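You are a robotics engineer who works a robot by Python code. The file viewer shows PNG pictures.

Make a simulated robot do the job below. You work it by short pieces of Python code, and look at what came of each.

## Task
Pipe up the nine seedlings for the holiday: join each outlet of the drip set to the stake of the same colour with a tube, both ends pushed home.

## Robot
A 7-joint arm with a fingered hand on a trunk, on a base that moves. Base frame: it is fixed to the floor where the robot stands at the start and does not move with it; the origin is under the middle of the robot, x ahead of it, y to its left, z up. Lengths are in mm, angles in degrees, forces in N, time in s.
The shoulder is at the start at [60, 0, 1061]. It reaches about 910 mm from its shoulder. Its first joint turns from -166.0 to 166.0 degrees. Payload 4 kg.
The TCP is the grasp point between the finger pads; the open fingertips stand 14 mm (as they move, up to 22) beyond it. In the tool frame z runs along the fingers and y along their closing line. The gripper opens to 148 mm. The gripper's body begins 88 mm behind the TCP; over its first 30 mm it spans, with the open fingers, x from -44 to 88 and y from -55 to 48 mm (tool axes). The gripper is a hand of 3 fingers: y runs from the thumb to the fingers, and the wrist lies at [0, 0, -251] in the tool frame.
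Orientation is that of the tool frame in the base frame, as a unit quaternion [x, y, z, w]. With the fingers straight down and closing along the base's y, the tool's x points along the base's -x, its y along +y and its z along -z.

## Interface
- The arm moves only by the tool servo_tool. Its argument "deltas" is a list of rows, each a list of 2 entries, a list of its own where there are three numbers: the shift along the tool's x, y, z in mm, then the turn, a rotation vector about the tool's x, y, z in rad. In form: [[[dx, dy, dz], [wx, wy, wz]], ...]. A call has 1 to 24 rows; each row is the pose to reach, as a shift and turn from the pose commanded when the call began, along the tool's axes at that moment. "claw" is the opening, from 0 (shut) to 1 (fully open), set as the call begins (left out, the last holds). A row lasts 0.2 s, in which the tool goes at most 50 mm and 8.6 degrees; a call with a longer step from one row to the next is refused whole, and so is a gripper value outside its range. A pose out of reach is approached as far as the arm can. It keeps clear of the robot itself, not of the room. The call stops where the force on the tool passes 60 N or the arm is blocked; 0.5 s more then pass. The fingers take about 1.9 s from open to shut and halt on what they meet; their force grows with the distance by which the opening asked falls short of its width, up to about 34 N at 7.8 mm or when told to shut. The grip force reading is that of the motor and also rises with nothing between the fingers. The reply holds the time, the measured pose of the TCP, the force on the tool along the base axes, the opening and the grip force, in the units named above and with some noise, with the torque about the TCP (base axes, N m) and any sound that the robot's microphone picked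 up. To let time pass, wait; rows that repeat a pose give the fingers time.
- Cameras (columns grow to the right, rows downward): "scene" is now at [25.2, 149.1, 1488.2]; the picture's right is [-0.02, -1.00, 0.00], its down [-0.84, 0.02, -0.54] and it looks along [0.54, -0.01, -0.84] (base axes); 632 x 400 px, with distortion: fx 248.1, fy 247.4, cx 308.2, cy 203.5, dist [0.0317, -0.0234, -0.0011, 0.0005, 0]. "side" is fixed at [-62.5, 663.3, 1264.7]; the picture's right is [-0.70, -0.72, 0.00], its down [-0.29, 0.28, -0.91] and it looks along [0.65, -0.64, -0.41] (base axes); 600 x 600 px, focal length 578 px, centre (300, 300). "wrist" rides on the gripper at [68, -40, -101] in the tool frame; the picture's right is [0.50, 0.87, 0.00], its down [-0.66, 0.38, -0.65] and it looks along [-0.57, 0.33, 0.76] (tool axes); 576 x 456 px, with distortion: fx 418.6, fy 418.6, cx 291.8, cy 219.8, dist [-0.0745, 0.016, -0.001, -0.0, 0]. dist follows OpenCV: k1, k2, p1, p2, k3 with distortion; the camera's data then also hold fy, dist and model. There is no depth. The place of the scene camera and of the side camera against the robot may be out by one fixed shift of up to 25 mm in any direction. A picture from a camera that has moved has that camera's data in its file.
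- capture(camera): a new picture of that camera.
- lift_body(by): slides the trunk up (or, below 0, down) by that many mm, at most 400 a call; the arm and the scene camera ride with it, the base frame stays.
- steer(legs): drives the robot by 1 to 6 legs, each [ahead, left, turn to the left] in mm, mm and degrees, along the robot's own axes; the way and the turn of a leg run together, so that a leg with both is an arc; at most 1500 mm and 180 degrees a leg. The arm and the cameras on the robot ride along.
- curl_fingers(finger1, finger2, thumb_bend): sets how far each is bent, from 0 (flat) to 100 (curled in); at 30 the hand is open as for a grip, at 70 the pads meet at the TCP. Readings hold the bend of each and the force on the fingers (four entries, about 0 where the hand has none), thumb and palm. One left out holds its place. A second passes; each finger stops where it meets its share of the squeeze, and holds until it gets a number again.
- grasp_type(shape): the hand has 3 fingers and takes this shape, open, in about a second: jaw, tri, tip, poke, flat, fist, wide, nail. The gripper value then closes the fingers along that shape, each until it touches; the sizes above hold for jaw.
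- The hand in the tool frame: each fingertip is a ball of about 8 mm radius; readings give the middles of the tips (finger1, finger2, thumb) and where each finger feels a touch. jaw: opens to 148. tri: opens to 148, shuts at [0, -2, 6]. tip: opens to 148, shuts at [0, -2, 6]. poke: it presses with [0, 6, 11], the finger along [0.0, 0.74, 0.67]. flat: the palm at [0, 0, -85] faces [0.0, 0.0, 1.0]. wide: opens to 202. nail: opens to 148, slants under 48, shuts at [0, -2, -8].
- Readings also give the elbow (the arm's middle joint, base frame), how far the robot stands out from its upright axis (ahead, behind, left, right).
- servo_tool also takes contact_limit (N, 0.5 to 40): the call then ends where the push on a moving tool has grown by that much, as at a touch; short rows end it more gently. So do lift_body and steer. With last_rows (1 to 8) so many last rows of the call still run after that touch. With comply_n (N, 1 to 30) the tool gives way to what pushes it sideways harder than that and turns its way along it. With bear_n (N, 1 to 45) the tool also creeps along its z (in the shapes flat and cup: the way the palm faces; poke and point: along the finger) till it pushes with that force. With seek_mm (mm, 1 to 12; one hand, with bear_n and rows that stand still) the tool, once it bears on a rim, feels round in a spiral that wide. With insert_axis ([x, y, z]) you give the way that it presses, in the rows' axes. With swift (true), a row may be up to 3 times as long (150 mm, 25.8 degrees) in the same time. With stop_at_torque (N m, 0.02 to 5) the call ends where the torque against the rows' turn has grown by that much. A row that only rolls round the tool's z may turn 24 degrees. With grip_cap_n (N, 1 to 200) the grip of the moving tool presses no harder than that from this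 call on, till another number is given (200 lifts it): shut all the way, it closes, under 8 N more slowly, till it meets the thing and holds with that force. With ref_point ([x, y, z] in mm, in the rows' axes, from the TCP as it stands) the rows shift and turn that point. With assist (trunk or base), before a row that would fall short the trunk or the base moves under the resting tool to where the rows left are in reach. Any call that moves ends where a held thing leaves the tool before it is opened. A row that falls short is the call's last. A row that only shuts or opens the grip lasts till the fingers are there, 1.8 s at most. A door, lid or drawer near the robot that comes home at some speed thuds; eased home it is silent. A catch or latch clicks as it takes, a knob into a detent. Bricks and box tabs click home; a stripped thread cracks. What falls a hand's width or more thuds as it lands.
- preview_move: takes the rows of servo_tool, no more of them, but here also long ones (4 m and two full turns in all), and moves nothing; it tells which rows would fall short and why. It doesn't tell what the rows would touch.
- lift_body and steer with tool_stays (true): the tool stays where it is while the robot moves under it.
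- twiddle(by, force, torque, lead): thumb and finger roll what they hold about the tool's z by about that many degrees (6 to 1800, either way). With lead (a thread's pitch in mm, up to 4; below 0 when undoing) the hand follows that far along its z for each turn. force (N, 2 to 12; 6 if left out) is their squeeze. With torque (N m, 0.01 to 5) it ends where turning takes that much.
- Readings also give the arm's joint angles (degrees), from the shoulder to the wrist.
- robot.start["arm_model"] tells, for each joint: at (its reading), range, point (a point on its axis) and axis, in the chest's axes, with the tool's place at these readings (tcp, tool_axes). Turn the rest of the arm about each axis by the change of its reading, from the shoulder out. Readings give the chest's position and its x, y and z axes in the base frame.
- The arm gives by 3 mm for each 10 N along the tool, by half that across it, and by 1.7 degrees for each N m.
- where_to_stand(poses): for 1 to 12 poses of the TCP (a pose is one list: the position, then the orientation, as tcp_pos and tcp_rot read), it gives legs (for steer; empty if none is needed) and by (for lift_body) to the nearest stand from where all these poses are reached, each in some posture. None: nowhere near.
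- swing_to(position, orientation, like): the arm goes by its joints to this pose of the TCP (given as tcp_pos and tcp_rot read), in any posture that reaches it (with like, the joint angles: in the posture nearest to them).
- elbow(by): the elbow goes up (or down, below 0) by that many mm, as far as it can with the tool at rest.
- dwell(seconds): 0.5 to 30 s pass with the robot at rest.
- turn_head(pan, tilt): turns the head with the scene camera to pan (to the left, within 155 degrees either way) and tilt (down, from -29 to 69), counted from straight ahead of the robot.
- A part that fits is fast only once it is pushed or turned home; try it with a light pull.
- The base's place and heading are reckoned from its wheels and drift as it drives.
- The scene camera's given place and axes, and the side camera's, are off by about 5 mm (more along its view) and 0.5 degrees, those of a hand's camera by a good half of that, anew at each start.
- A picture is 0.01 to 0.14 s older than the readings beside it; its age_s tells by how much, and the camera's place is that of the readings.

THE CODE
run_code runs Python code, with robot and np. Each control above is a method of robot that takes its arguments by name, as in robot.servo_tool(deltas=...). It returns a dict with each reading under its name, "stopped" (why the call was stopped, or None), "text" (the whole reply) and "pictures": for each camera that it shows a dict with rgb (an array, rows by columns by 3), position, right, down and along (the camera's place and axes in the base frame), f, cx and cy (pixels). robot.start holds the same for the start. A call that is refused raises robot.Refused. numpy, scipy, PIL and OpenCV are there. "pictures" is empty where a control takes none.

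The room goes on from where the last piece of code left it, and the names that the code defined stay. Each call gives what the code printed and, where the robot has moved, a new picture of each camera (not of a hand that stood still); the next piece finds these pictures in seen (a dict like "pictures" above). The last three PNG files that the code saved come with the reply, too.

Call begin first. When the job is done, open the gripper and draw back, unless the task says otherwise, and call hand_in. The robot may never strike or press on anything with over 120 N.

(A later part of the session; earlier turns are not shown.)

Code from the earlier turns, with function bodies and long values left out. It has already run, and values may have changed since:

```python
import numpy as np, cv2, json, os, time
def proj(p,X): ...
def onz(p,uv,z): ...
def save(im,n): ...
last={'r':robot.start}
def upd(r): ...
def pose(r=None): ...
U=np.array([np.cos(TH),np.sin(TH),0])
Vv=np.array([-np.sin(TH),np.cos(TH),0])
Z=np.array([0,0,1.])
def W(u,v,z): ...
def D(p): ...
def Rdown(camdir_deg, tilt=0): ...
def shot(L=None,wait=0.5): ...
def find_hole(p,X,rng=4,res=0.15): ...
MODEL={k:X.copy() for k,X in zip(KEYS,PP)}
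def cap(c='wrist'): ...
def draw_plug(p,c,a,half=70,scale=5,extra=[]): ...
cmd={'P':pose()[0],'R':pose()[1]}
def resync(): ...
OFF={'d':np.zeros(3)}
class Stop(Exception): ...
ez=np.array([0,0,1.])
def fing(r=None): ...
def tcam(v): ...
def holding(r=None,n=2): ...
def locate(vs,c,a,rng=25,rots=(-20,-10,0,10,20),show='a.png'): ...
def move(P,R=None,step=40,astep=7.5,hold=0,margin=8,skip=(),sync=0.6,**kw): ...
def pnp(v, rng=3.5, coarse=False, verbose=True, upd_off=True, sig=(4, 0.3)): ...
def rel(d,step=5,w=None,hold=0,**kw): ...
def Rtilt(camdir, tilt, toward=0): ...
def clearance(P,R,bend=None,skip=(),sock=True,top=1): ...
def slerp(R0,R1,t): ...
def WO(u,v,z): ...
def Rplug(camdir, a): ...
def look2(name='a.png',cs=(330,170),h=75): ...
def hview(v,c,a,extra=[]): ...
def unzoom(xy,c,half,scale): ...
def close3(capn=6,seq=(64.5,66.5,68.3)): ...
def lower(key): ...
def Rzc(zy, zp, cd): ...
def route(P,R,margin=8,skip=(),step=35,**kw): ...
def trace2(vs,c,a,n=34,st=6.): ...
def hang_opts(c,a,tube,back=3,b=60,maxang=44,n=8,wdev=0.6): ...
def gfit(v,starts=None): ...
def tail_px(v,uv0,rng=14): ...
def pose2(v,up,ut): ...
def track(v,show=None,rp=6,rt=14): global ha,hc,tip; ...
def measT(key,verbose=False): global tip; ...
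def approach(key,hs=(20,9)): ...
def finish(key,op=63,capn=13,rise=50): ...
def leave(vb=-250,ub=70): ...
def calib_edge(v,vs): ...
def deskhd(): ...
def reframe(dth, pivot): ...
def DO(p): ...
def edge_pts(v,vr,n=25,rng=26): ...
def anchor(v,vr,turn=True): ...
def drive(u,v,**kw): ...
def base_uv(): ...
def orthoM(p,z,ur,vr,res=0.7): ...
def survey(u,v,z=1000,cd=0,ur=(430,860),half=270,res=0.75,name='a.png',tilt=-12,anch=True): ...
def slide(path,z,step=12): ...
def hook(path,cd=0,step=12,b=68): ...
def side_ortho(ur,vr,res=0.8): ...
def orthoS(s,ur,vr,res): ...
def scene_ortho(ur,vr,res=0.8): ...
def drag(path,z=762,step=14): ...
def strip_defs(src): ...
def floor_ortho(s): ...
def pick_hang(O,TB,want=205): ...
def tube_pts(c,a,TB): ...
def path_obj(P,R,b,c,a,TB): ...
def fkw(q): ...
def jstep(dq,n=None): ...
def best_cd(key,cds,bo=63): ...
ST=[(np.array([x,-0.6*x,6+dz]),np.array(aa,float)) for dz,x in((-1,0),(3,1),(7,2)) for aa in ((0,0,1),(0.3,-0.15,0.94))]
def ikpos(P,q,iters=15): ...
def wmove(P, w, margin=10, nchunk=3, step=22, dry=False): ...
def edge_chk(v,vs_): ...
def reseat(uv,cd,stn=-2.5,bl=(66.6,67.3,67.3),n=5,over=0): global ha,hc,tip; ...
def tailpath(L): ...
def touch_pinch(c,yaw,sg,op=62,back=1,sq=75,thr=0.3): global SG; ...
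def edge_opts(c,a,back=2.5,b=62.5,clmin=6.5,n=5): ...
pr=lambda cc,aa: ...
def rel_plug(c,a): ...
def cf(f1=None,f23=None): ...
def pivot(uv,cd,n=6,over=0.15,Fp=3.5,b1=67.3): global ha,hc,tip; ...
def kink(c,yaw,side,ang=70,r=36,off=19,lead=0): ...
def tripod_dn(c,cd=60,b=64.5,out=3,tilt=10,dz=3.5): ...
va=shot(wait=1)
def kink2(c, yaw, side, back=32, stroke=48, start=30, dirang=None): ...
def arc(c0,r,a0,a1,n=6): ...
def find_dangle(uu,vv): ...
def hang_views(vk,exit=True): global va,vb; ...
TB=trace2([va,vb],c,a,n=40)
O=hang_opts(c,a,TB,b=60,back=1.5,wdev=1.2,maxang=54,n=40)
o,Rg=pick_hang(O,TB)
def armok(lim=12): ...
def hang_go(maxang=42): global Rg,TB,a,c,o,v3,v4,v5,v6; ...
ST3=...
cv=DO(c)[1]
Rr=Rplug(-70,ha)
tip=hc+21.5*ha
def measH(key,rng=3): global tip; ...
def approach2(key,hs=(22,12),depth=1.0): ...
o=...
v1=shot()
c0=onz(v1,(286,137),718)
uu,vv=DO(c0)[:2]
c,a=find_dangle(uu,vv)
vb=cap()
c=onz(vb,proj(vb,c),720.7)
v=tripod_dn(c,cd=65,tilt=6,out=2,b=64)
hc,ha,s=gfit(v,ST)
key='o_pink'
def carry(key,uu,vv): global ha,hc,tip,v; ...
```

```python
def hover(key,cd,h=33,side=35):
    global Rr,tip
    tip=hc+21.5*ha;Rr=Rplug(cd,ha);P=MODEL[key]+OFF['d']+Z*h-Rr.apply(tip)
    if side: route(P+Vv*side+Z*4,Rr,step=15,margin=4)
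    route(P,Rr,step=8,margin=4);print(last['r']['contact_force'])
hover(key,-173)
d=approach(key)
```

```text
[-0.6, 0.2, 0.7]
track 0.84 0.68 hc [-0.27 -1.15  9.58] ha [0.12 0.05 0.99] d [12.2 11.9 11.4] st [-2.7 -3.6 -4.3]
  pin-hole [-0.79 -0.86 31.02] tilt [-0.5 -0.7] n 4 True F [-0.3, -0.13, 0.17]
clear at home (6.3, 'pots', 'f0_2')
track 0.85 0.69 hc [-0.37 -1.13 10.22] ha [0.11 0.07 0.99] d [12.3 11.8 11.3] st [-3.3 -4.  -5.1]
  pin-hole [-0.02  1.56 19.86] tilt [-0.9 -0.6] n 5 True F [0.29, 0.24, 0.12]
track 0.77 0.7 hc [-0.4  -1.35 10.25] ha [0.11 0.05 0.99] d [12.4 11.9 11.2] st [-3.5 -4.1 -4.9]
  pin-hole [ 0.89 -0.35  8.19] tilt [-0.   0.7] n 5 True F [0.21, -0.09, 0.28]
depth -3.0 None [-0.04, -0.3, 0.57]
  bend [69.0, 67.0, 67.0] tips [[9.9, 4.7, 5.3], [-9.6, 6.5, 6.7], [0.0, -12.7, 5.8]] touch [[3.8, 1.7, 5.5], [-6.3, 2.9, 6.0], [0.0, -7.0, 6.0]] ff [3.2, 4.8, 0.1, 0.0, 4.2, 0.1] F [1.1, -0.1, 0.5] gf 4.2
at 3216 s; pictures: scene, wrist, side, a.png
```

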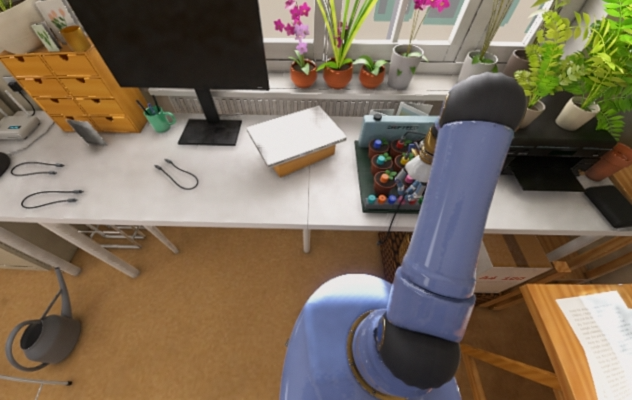

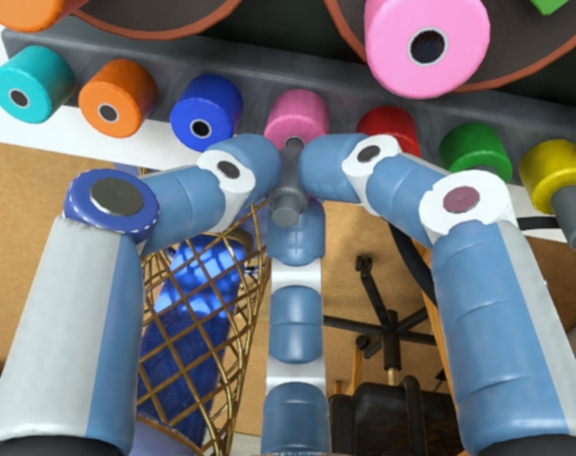

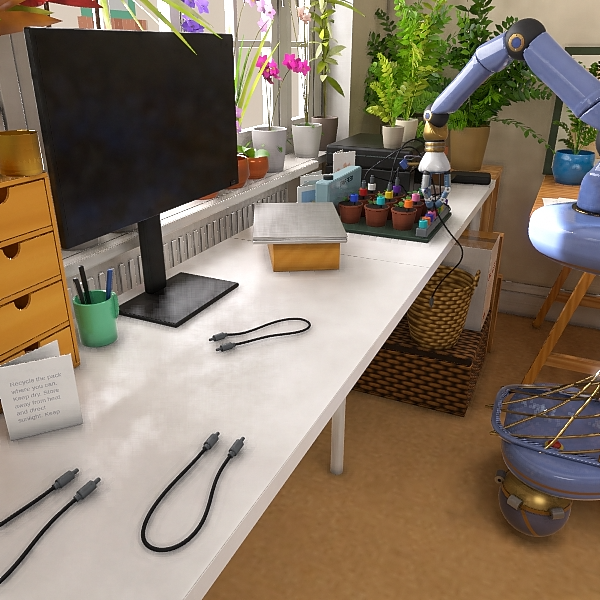

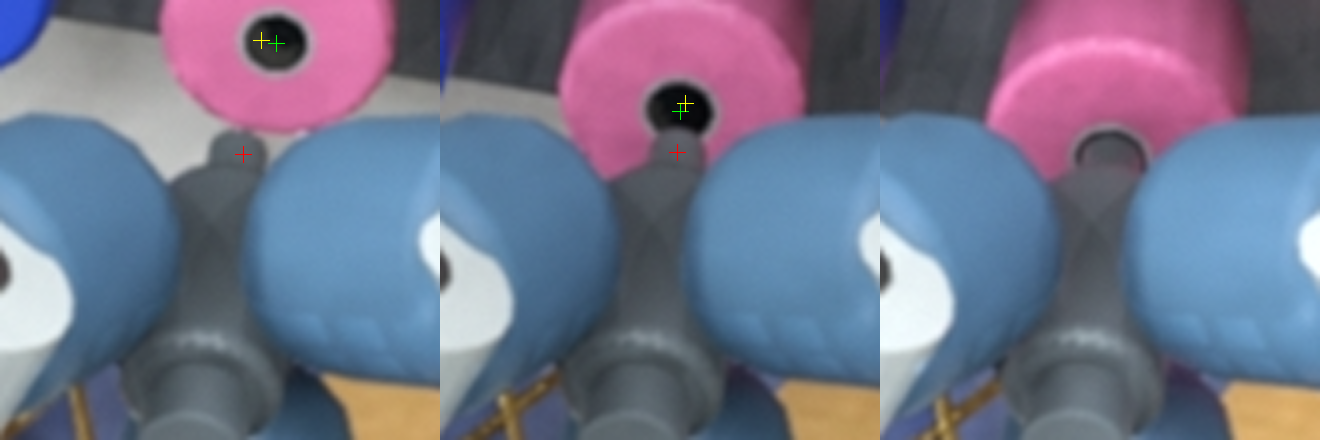

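```python
ok=finish(key,op=63.5,rise=42);print(ok,last['r']['contact_force'])
if ok:
    r=rel(W(-10,45,8),step=8,contact_limit=4);print(r['stopped']);look2('b.png')
```

```text
2.0 dz 1.3 F [-0.2 -0.1  2.6] [10.8, 12.4] 12.5 [70.0, 68.0, 67.0]  
3.5 dz 2.0 F [-0.5  0.2  3.4] [11.4, 12.9] 12.7 [70.0, 68.0, 67.0]  
5.0 dz 2.3 F [-0.5 -0.1  4. ] [11.2, 12.9] 12.7 [70.0, 68.0, 67.0]  
6.5 dz 5.0 F [-0.4 -0.1  6. ] [11.8, 13.6] 12.8 [70.0, 68.0, 67.0]  
8.0 dz 5.7 F [-0.3 -0.4  7.3] [11.9, 13.9] 13.1 [70.0, 68.0, 67.0]  
9.5 dz 5.1 F [ 0.6 -0.1  9.2] [12.5, 13.6] 13.8 [70.0, 68.0, 67.0]  
11.0 dz 5.5 F [-0.1  0.2  9.8] [12.3, 14.2] 14.0 [70.0, 68.0, 67.0]  
12.5 dz 8.7 F [0.8 0.5 8.7] [12.7, 13.6] 14.2 [70.0, 68.0, 67.0]  
  >> ['heard: snap']
14.0 dz 9.2 F [1.2 0.4 7.8] [12.9, 13.4] 14.3 [70.0, 68.0, 67.0] SNAP 
15.5 dz 9.6 F [ 1.8 -0.  10. ] [13.3, 13.5] 14.7 [70.0, 68.0, 67.0] SNAP 
17.0 dz 10.0 F [ 1.7  0.5 14.2] [14.1, 14.2] 15.6 [70.0, 68.0, 67.0] SNAP 
F [-0.38, 0.75, 0.76]
rise None
True [-0.1, -0.1, -0.2]
None
at 3234 s; pictures: scene, wrist, side, a.png, b.png
```

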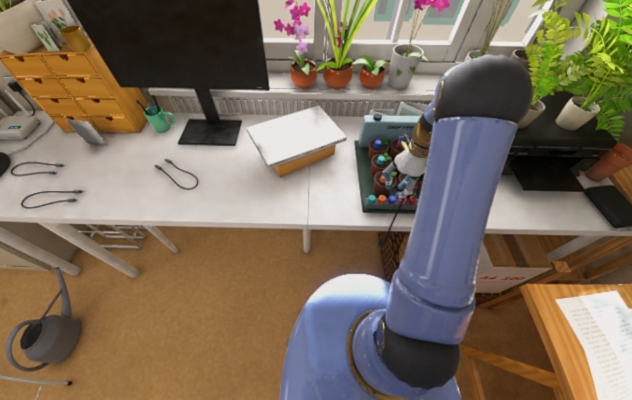

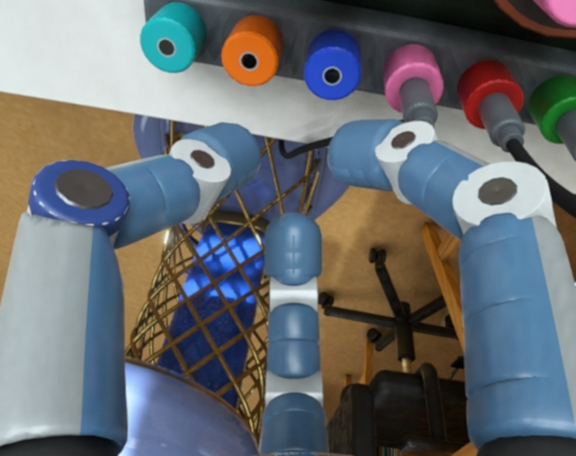

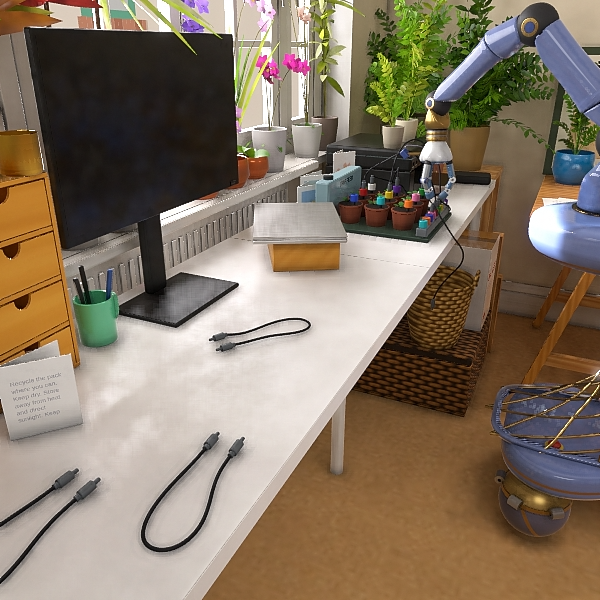

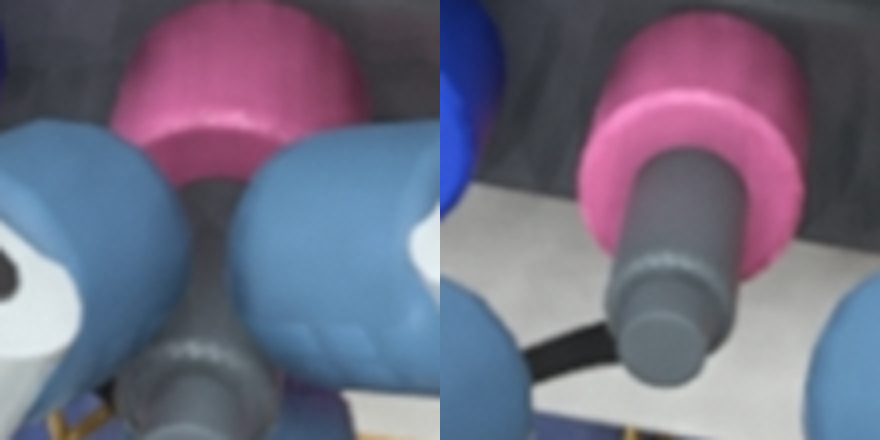

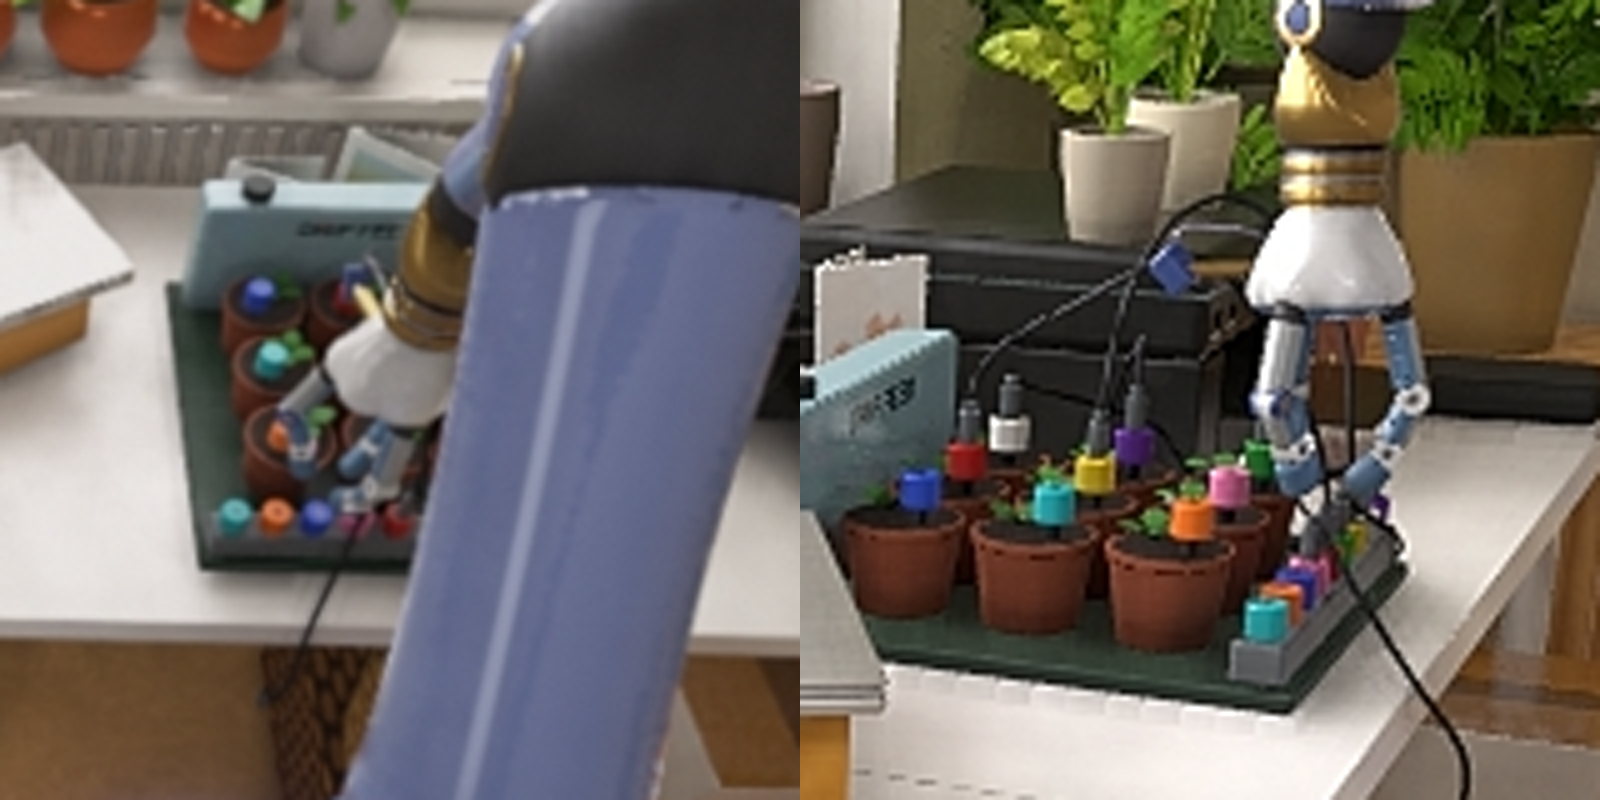

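```python
def hang_find(vk,du=0,dv=15):
    global c,a,TB,O,o,Rg
    Xm=WO(502+du,vk+dv,498);c,a,s=locate([va,vb],Xm,-Z,rng=32);print(DO(c))
    TB=trace2([va,vb],c,a,n=40);print(DO(TB[::5]).round().tolist())
    O=hang_opts(c,a,TB,b=60,back=1.5,wdev=1.2,maxang=54,n=40)
    for o in O[:24:4]: print(round(o[0],1),o[1:6])
    o,Rg=pick_hang(O,TB);print(last['r']['joint angles'])
hang_views(-1057);hang_find(-1057)
```

```text
base [ -11.39 -764.35] 17.6 None
locate [0.83, 0.72] [array([0.1, 0.1]), array([-0.1, -0.1])] -> [  528.05 -1026.13   496.26] [-18.4 -82.1] 0.61
[  504.43 -1045.2    496.26]
[[502.0, -1044.0, 514.0], [495.0, -1042.0, 543.0], [483.0, -1034.0, 568.0], [468.0, -1025.0, 593.0], [453.0, -1015.0, 617.0], [437.0, -1006.0, 641.0], [423.0, -1002.0, 667.0], [415.0, -1003.0, 696.0], [405.0, -1003.0, 724.0]]
12.9 (14.3, 84.2, 3.3, 27.0, array([ 20.7, -57.3]))
12.9 (14.3, 98.9, 3.3, 27.0, array([ 20.7, -57.3]))
11.0 (23.8, 82.7, 8.1, 30.0, array([ 21.6, -54.4]))
11.0 (23.8, 72.6, 8.1, 30.0, array([ 21.6, -54.4]))
9.2 (12.1, 73.3, 13.5, 30.0, array([ 30.2, -55.3]))
8.2 (31.9, 81.2, 2.2, 30.0, array([ 13.3, -53.6]))
pick 12.7 (14.3, 84.2, 3.3, 27.0, array([ 20.7, -57.3])) gap 207 [  37.   92.   -6.   70.  -86.  -33. -118.] 0.0 (14.7, 'desk', 'cuff') ((24, 'desk'), 105) [0.27 0.36 0.89]
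[41.0, 64.2, 18.7, 138.9, 18.4, -56.6, -82.3]
at 3251 s; pictures: scene, wrist, side, b.png, a.png
```

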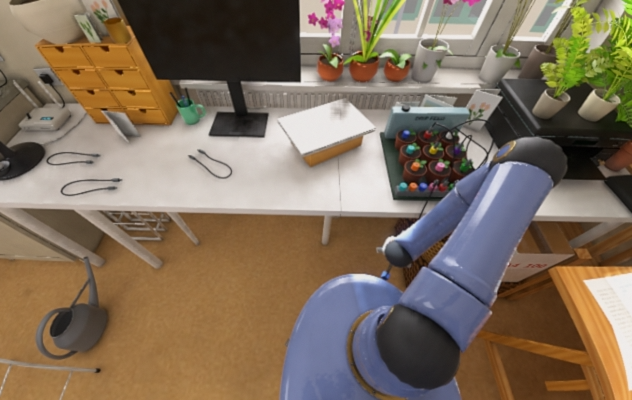

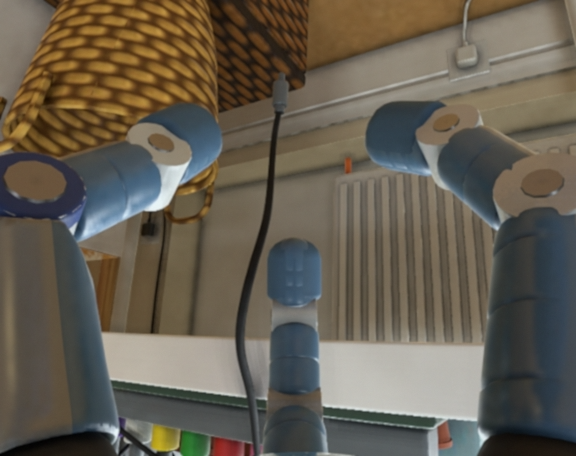

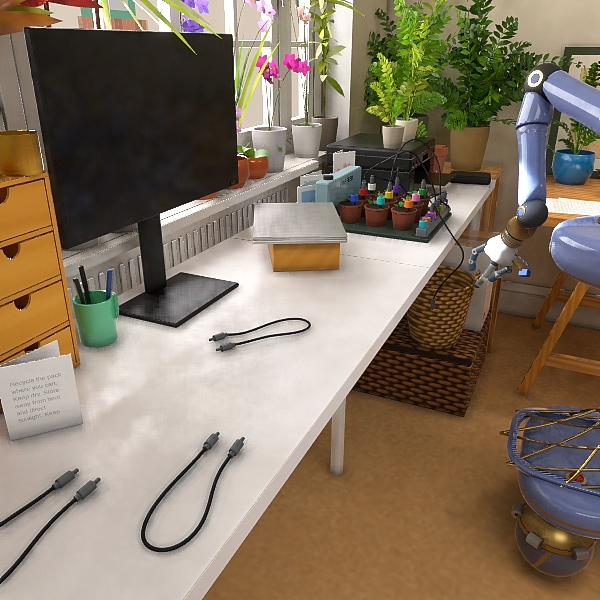

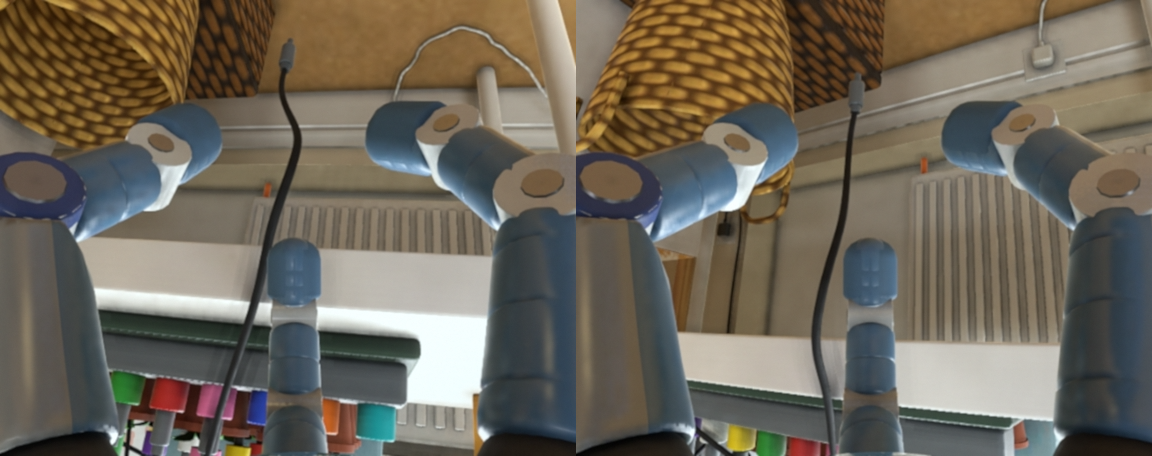

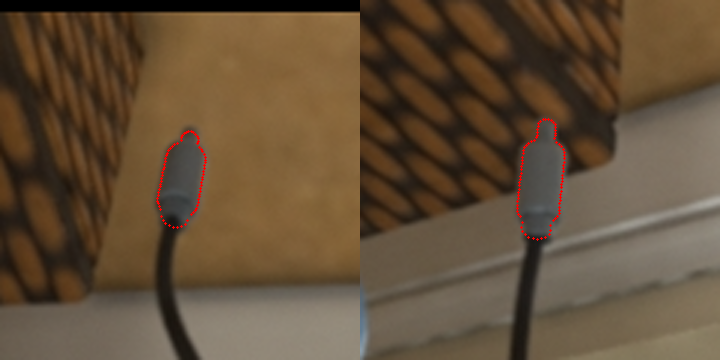

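```python
hang_go()
```

```text
pregrasp [ -0.  -0. -42.] 8.4 17.9
po 23.2
[40.8, 74.2, -11.1, 112.4, -46.5, -50.9, -113.4] ((178, 'desk'), 35)
po 25.8
[31.7, 83.9, -20.5, 86.1, -74.8, -46.9, -125.3] ((83, 'desk'), 113)
locate [0.77, 0.68, 0.57] [array([ 0.3, -0. ]), array([-0.8,  2.5]), array([ 3.3, -1.8])] -> [  524.42 -1023.67   500.92] [ 43.1 -88.2] 0.61
[  500.8  -1042.74   500.92]
pick 7.2 (14.5, 78.5, 12.4, 33.0, array([ 30.6, -55.2])) gap 207 [  39.   94.   -7.   64.  -98.  -39. -116.] 0.0 (15.0, 'desk', 'cuff') ((24, 'desk'), 103) [0.24 0.49 0.84]
pregrasp [ -0.  -0. -42.] 8.5 17.4
po 14.7 (17.4, 'desk', 'palm')
[31.7, 90.3, -21.2, 72.9, -83.2, -50.7, -120.7] ((45, 'desk'), 115)
[  500.54 -1042.95   501.37] [ 45.4 -87.5] 0.586941659450531
off [-1.93  0.39  3.38] axis [0.2  0.5  0.84] 0.58 None
off [0.44 0.33 1.28] axis [0.21 0.5  0.84] 0.6 None
[30.5, 96.7, -20.4, 64.0, -83.1, -48.2, -117.0] ((24, 'desk'), 98)
at 3269 s; pictures: scene, wrist, side, b.png, a.png
```

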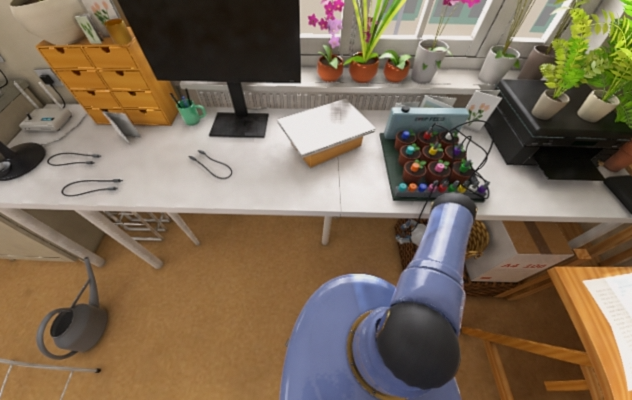

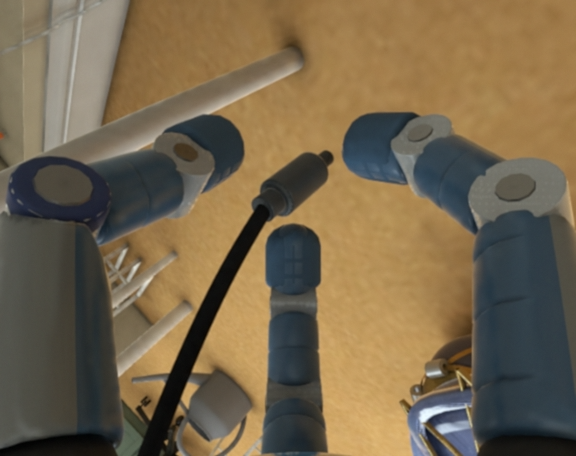

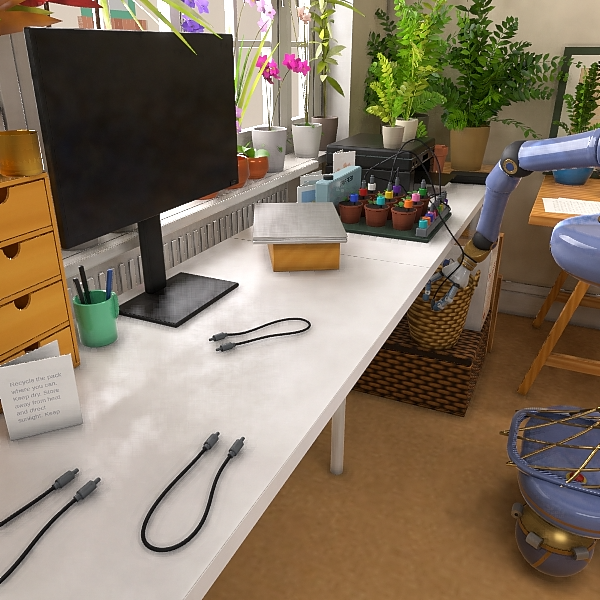

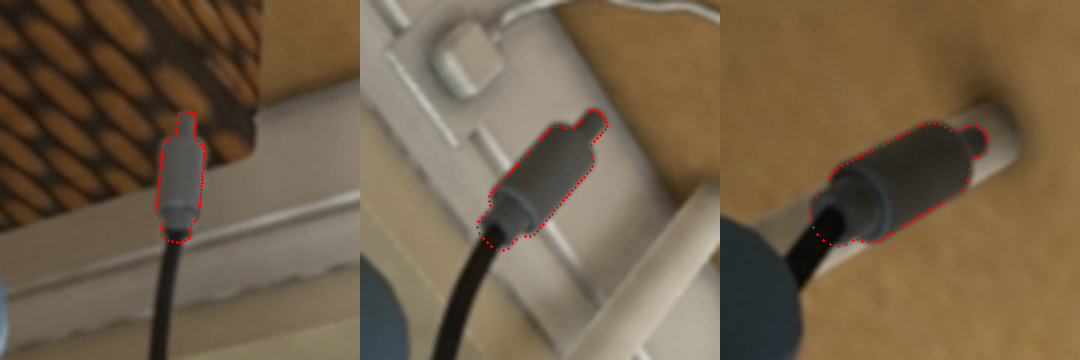

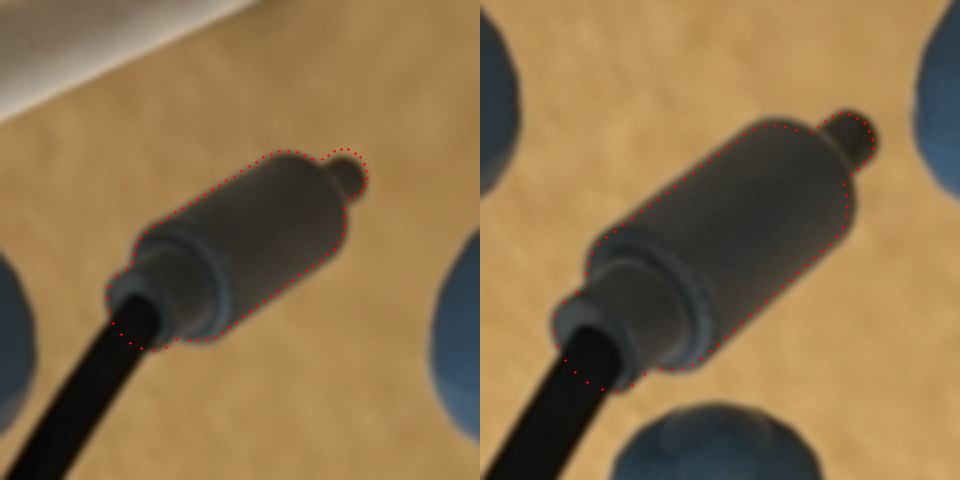

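```python
def hang_close_up():
    global hc,ha,v,cv
    close3();v=shot()
    hc,ha,s=gfit(v,ST3);im0=draw_plug(tcam(v),hc,ha,60,4);save(im0,'a.png')
    if not holding(n=3) or ha[2]<0.9: raise Stop('grip')
    cv=DO(c)[1]
    move(WO(400,cv-10,575),cmd['R'],step=15)
    move(WO(375,cv,620),slerp(cmd['R'],Rzc(-28,-66,-10),0.6),step=15,astep=5);fing()
    wmove(WO(370,cv-30,800),[0,20,-55]);fing()
    move(WO(400,cv-50,900),Rdown(-30),step=20)
    if abs(last['r']['joint angles'][2])>22: upd(robot.elbow(by=150));resync()
    print(last['r']['joint angles'])
    v=shot();hc,ha,s=gfit(v,[(hc,ha)]+ST3[:2]);save(np.hstack([im0,draw_plug(tcam(v),hc,ha,60,4)]),'a.png');look2('b.png')
hang_close_up()
```

```text
bend [68.0, 67.0, 67.0] tips [[11.2, 5.8, 6.2], [-11.1, 5.9, 6.4], [-0.3, -12.6, 5.0]] touch [[5.7, 3.0, 7.4], [-6.2, 3.2, 6.0], [-0.3, -7.7, 4.3]] ff [3.9, 4.5, 0.0, 0.0, 3.5, 0.1] F [-0.3, -0.3, 0.3] gf 4.3
hc [ 0.36 -0.79  6.42] ha [0.13 0.17 0.98] tilt 13 s 0.38 stations [ 2.4 -0.4 -3.5] d [12.5 13.3 11.4]
  bend [68.0, 67.0, 67.0] tips [[11.1, 6.2, 5.7], [-12.1, 6.0, 6.2], [-0.3, -12.6, 5.0]] touch [[5.4, 2.7, 6.7], [-5.2, 3.0, 6.0], [0.2, -6.3, 4.6]] ff [3.8, 4.4, 0.1, 0.0, 4.0, 0.0] F [0.5, 0.5, -0.3] gf 4.4
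[36.3, 53.6, -5.4, 123.6, -27.0, -22.6, -87.9] [  373. -1052.   679.] [-24.2 -66.2] None
[34.4, 42.5, -3.4, 121.9, -12.7, -1.0, -72.1] [  372. -1059.   741.] [-43.8 -73.3] None
[34.6, 35.6, -5.0, 115.5, 1.0, 19.8, -55.7] [  368. -1074.   800.] [-53.7 -80.5] None
  bend [68.0, 67.0, 67.0] tips [[11.9, 5.6, 6.7], [-11.1, 6.8, 6.9], [0.1, -11.8, 5.6]] touch [[5.4, 2.7, 7.0], [-6.2, 3.0, 6.1], [-0.7, -6.8, 4.6]] ff [4.7, 5.0, 0.0, 0.1, 4.1, 0.1] F [0.5, 0.1, -0.6] gf 4.5
[38.6, 32.8, -1.2, 95.4, 0.7, 51.5, -70.2]
hc [-1.15 -1.04  9.31] ha [0.08 0.09 0.99] tilt 7 s 0.42 stations [-2.2 -2.8 -4.6] d [13.  12.1 10.5]
at 3287 s; pictures: scene, wrist, side, a.png, b.png
```

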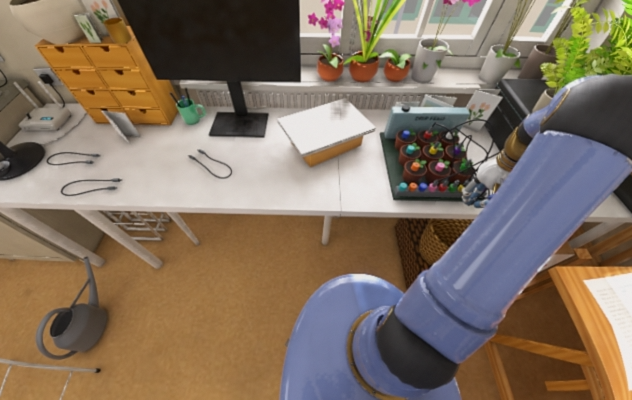

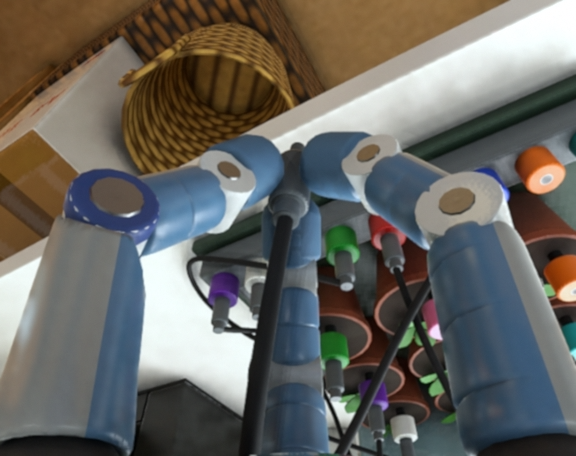

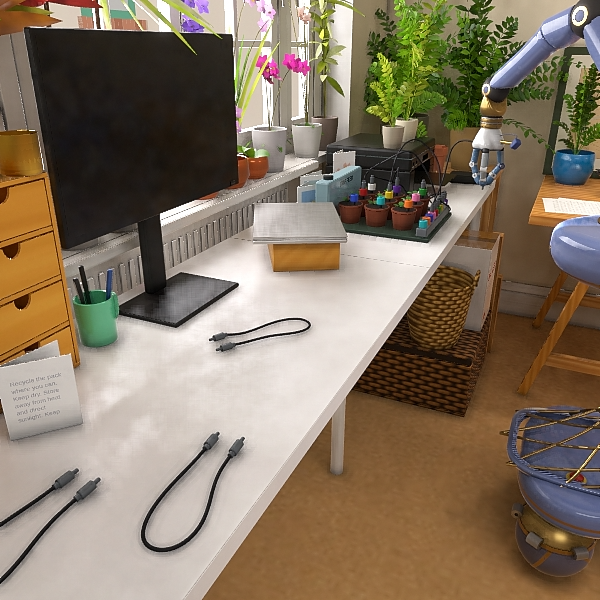

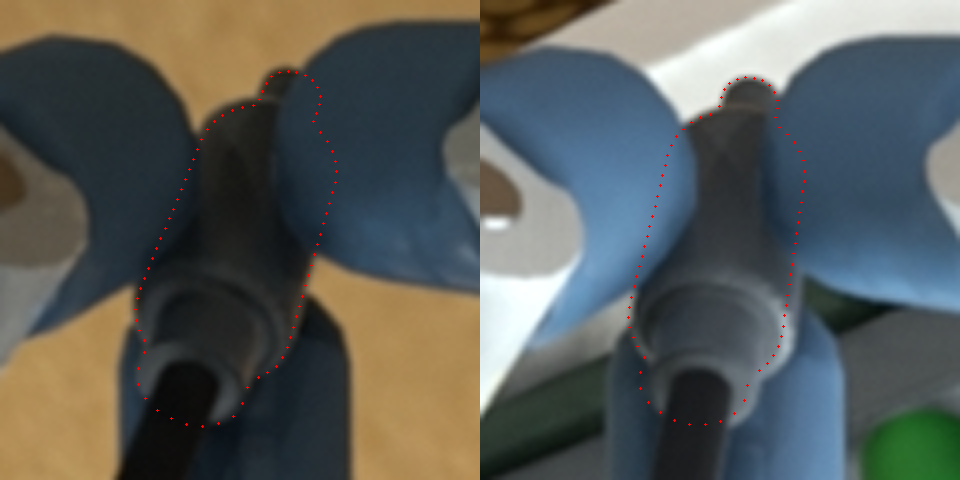

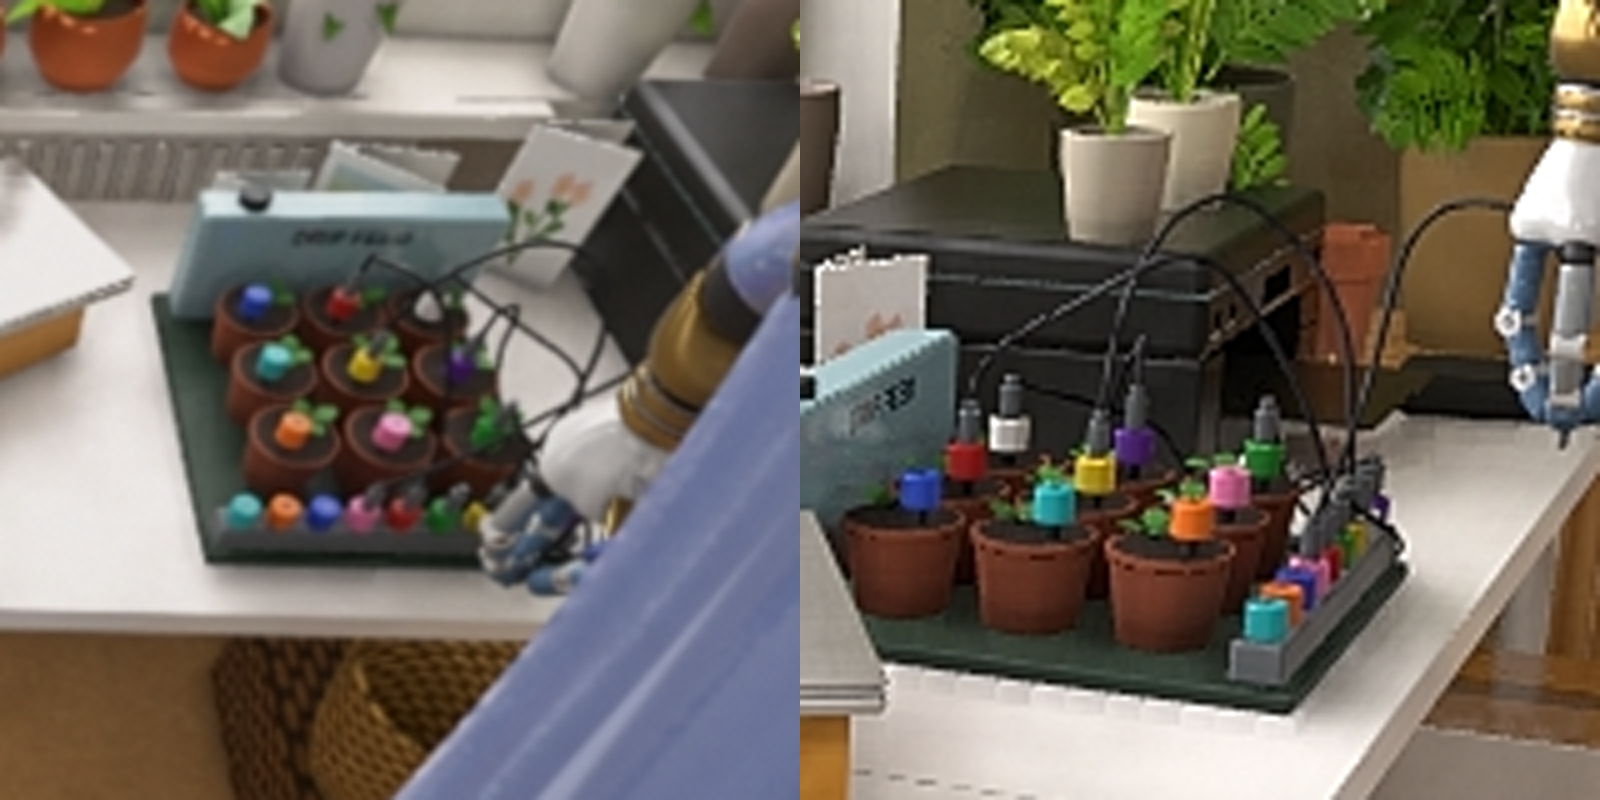

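```python
key='s_pink'
move(WO(430,-1085,950),Rdown(-20),step=20)
drive(50,-850,tool_stays=True);fing();print(base_uv(),DO(pose()[0]),last['r']['joint angles'])
for (u_,v_,z_,cd_) in [(460,-990,950,-15),(540,-945,940,-35),(600,-985,915,-70)]:
    route(WO(u_,v_,z_),Rplug(cd_,ha),step=18);print(last['r']['contact_force'],last['r']['finger forces'])
v=shot();Xh,s=find_hole(v,MODEL[key]+OFF['d'],10);print(D(Xh-MODEL[key]),s,D(OFF['d']),proj(v,Xh))
hc,ha,s=gfit(v,[(hc,ha)]);tip=hc+21.5*ha;save(hview(v,hc,ha),'a.png');look2('b.png')
```

```text
base [  66.16 -827.46] 17.3 None
  bend [68.0, 67.0, 67.0] tips [[10.3, 4.3, 5.7], [-10.7, 6.4, 6.6], [0.1, -11.8, 5.6]] touch [[5.2, 2.9, 7.9], [-6.3, 3.0, 5.6], [0.1, -6.9, 4.5]] ff [4.6, 5.3, 0.0, 0.1, 4.0, 0.1] F [-0.3, -0.1, 0.5] gf 4.3
[  42.54 -846.52] [  427.19 -1082.82   946.9 ] [37.5, 15.8, 1.6, 113.1, -0.5, 51.0, -75.3]
[-0.2, 0.1, -0.6] [4.7, 5.2, 0.0, 0.0, 4.0, 0.1]
[0.8, 0.0, 0.7] [4.5, 5.3, 0.0, 0.1, 4.0, 0.0]
[-0.2, -0.1, 0.2] [4.6, 5.3, 0.0, 0.0, 4.1, 0.0]
[23.27 14.52  0.  ] 347.28207 [23.62 19.07  0.  ] [238.18 228.69]
hc [-1.53 -0.99  9.18] ha [0.1  0.09 0.99] tilt 8 s 0.31 stations [-1.8 -2.8 -4.4] d [13.3 11.7 10.6]
at 3297 s; pictures: scene, wrist, side, a.png, b.png
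```

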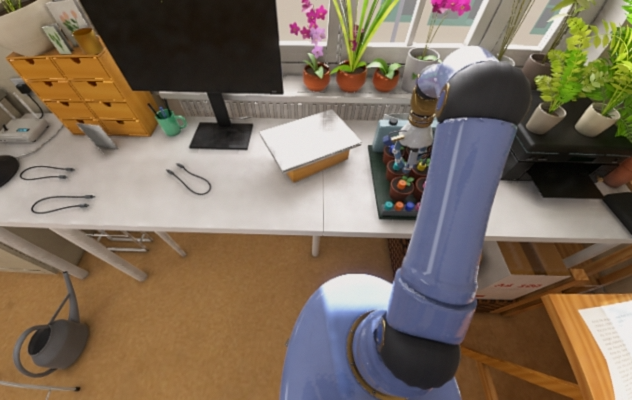

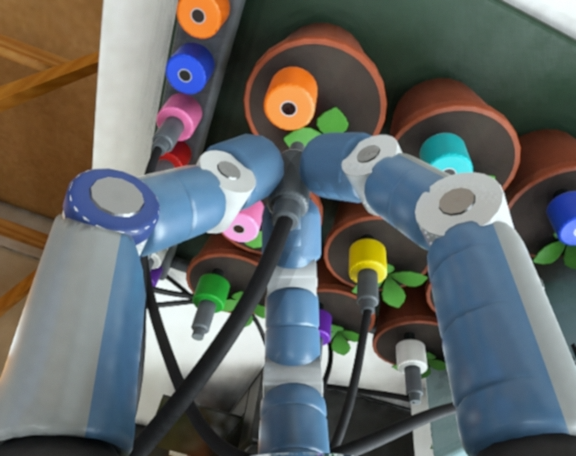

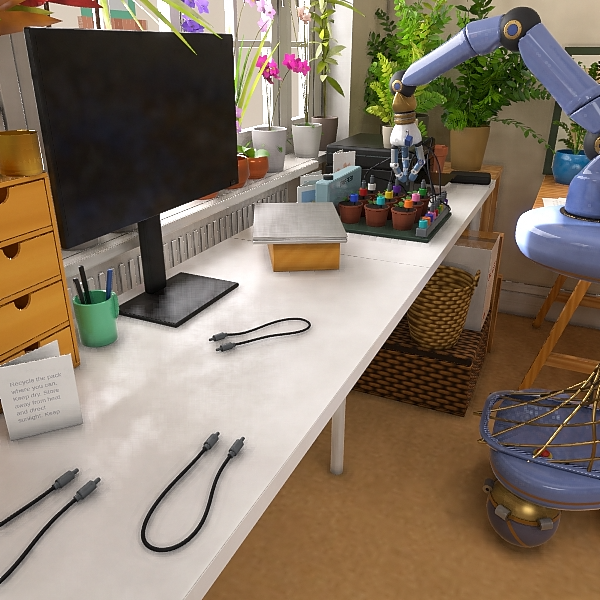

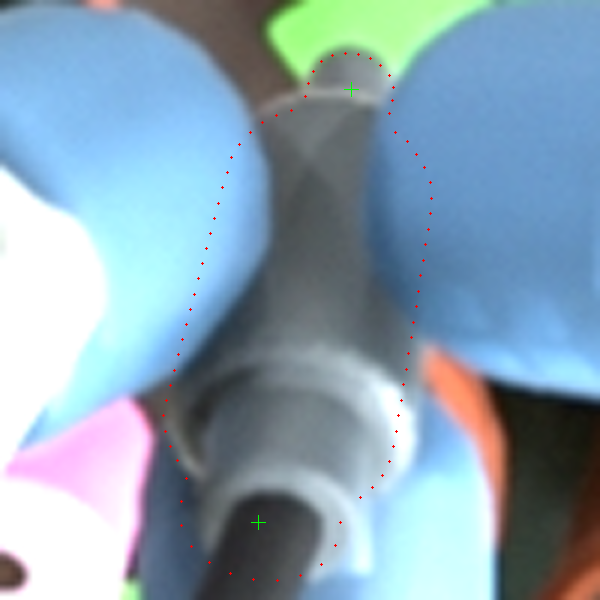

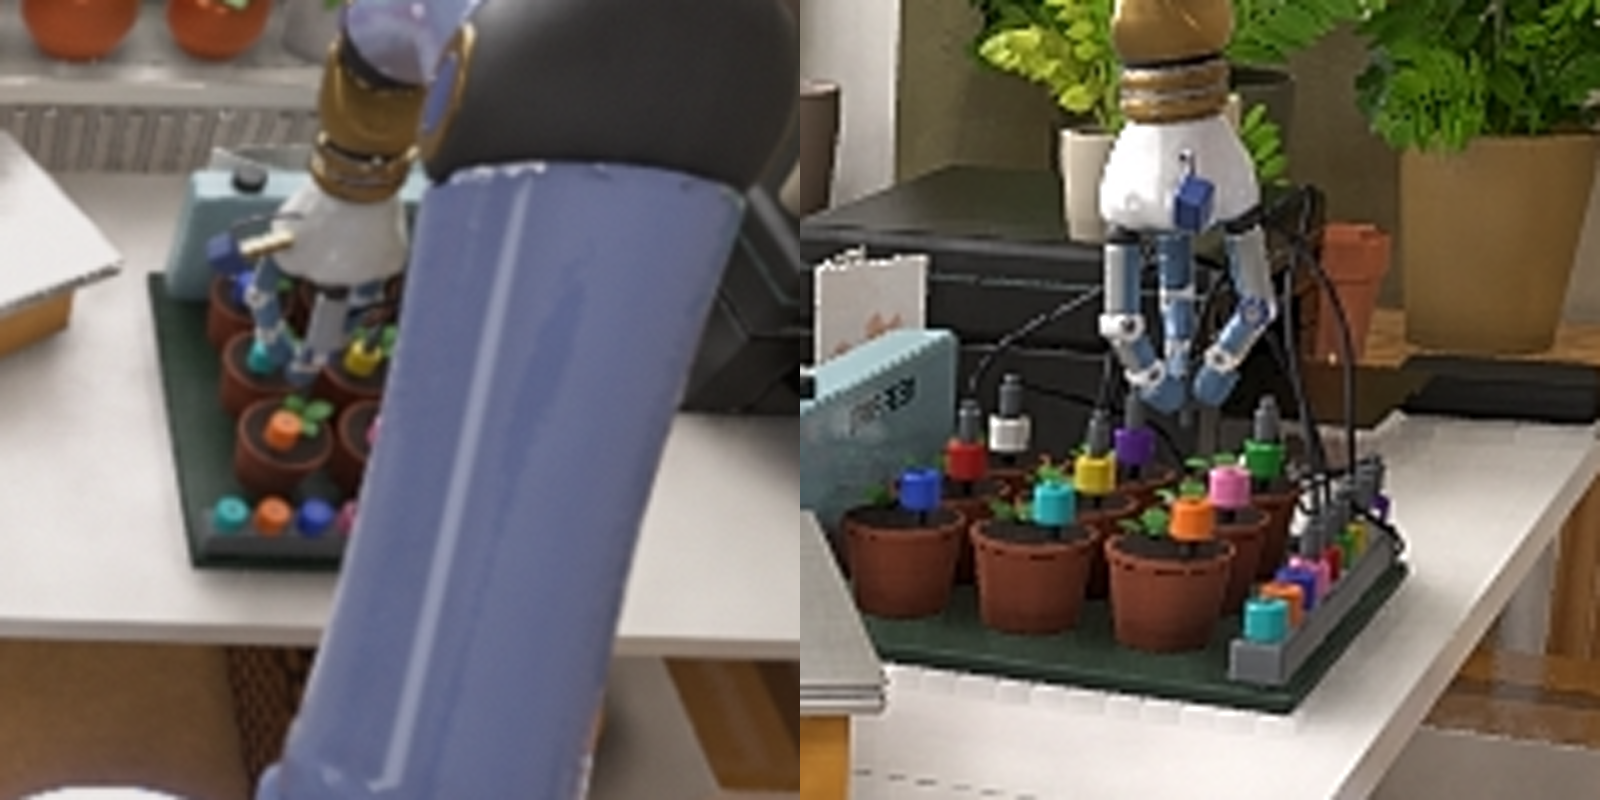

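```python
OFF['d']=np.r_[(Xh-MODEL[key])[:2],0]
def manual(v,pin,tail):
    global hc,ha,tip
    cc=proj(tcam(v),hc);cost,hc,ha,d=pose2(v,unzoom(pin,cc,50,6),unzoom(tail,cc,50,6));print(hc,ha,d);tip=hc+21.5*ha
manual(v,(350,84),(284,546))
hover(key,-70,h=32,side=40)
approach2(key)
```

```text
[-0.92 -0.57  7.82] [0.11 0.04 0.99] [12.4 11.9 11.2]
[-0.3, -0.3, -0.9]
  pin-hole [-0.42  0.59 36.8 ] tilt [ 0.1 -0.1] hole 455 pin 0.46 [-0.29, 0.95, -0.47]
  pin-hole [ 0.21  0.55 19.94] tilt [ 0.1 -0.1] hole 445 pin 0.67 [0.18, 0.13, -0.01]
  pin-hole [ 3.16 -1.57 11.54] tilt [ 0.1 -0.1] hole 423 pin 0.56 [-0.33, -0.06, -0.48]
e [-2.7   5.18  3.24] want [-0.7   2.79  4.  ]
ray touch -0.5
depth -1.7 touch [-1.23, 1.64, 0.91]
  bend [68.0, 67.0, 68.0] tips [[10.3, 4.3, 5.7], [-10.9, 5.5, 7.3], [0.1, -11.8, 5.6]] touch [[5.4, 3.4, 6.7], [-6.1, 2.3, 6.0], [-0.1, -7.9, 6.1]] ff [5.4, 4.8, 0.0, 0.0, 4.9, 0.0] F [-1.5, 1.3, 0.5] gf 4.6
at 3309 s; pictures: scene, wrist, side, a.png
```

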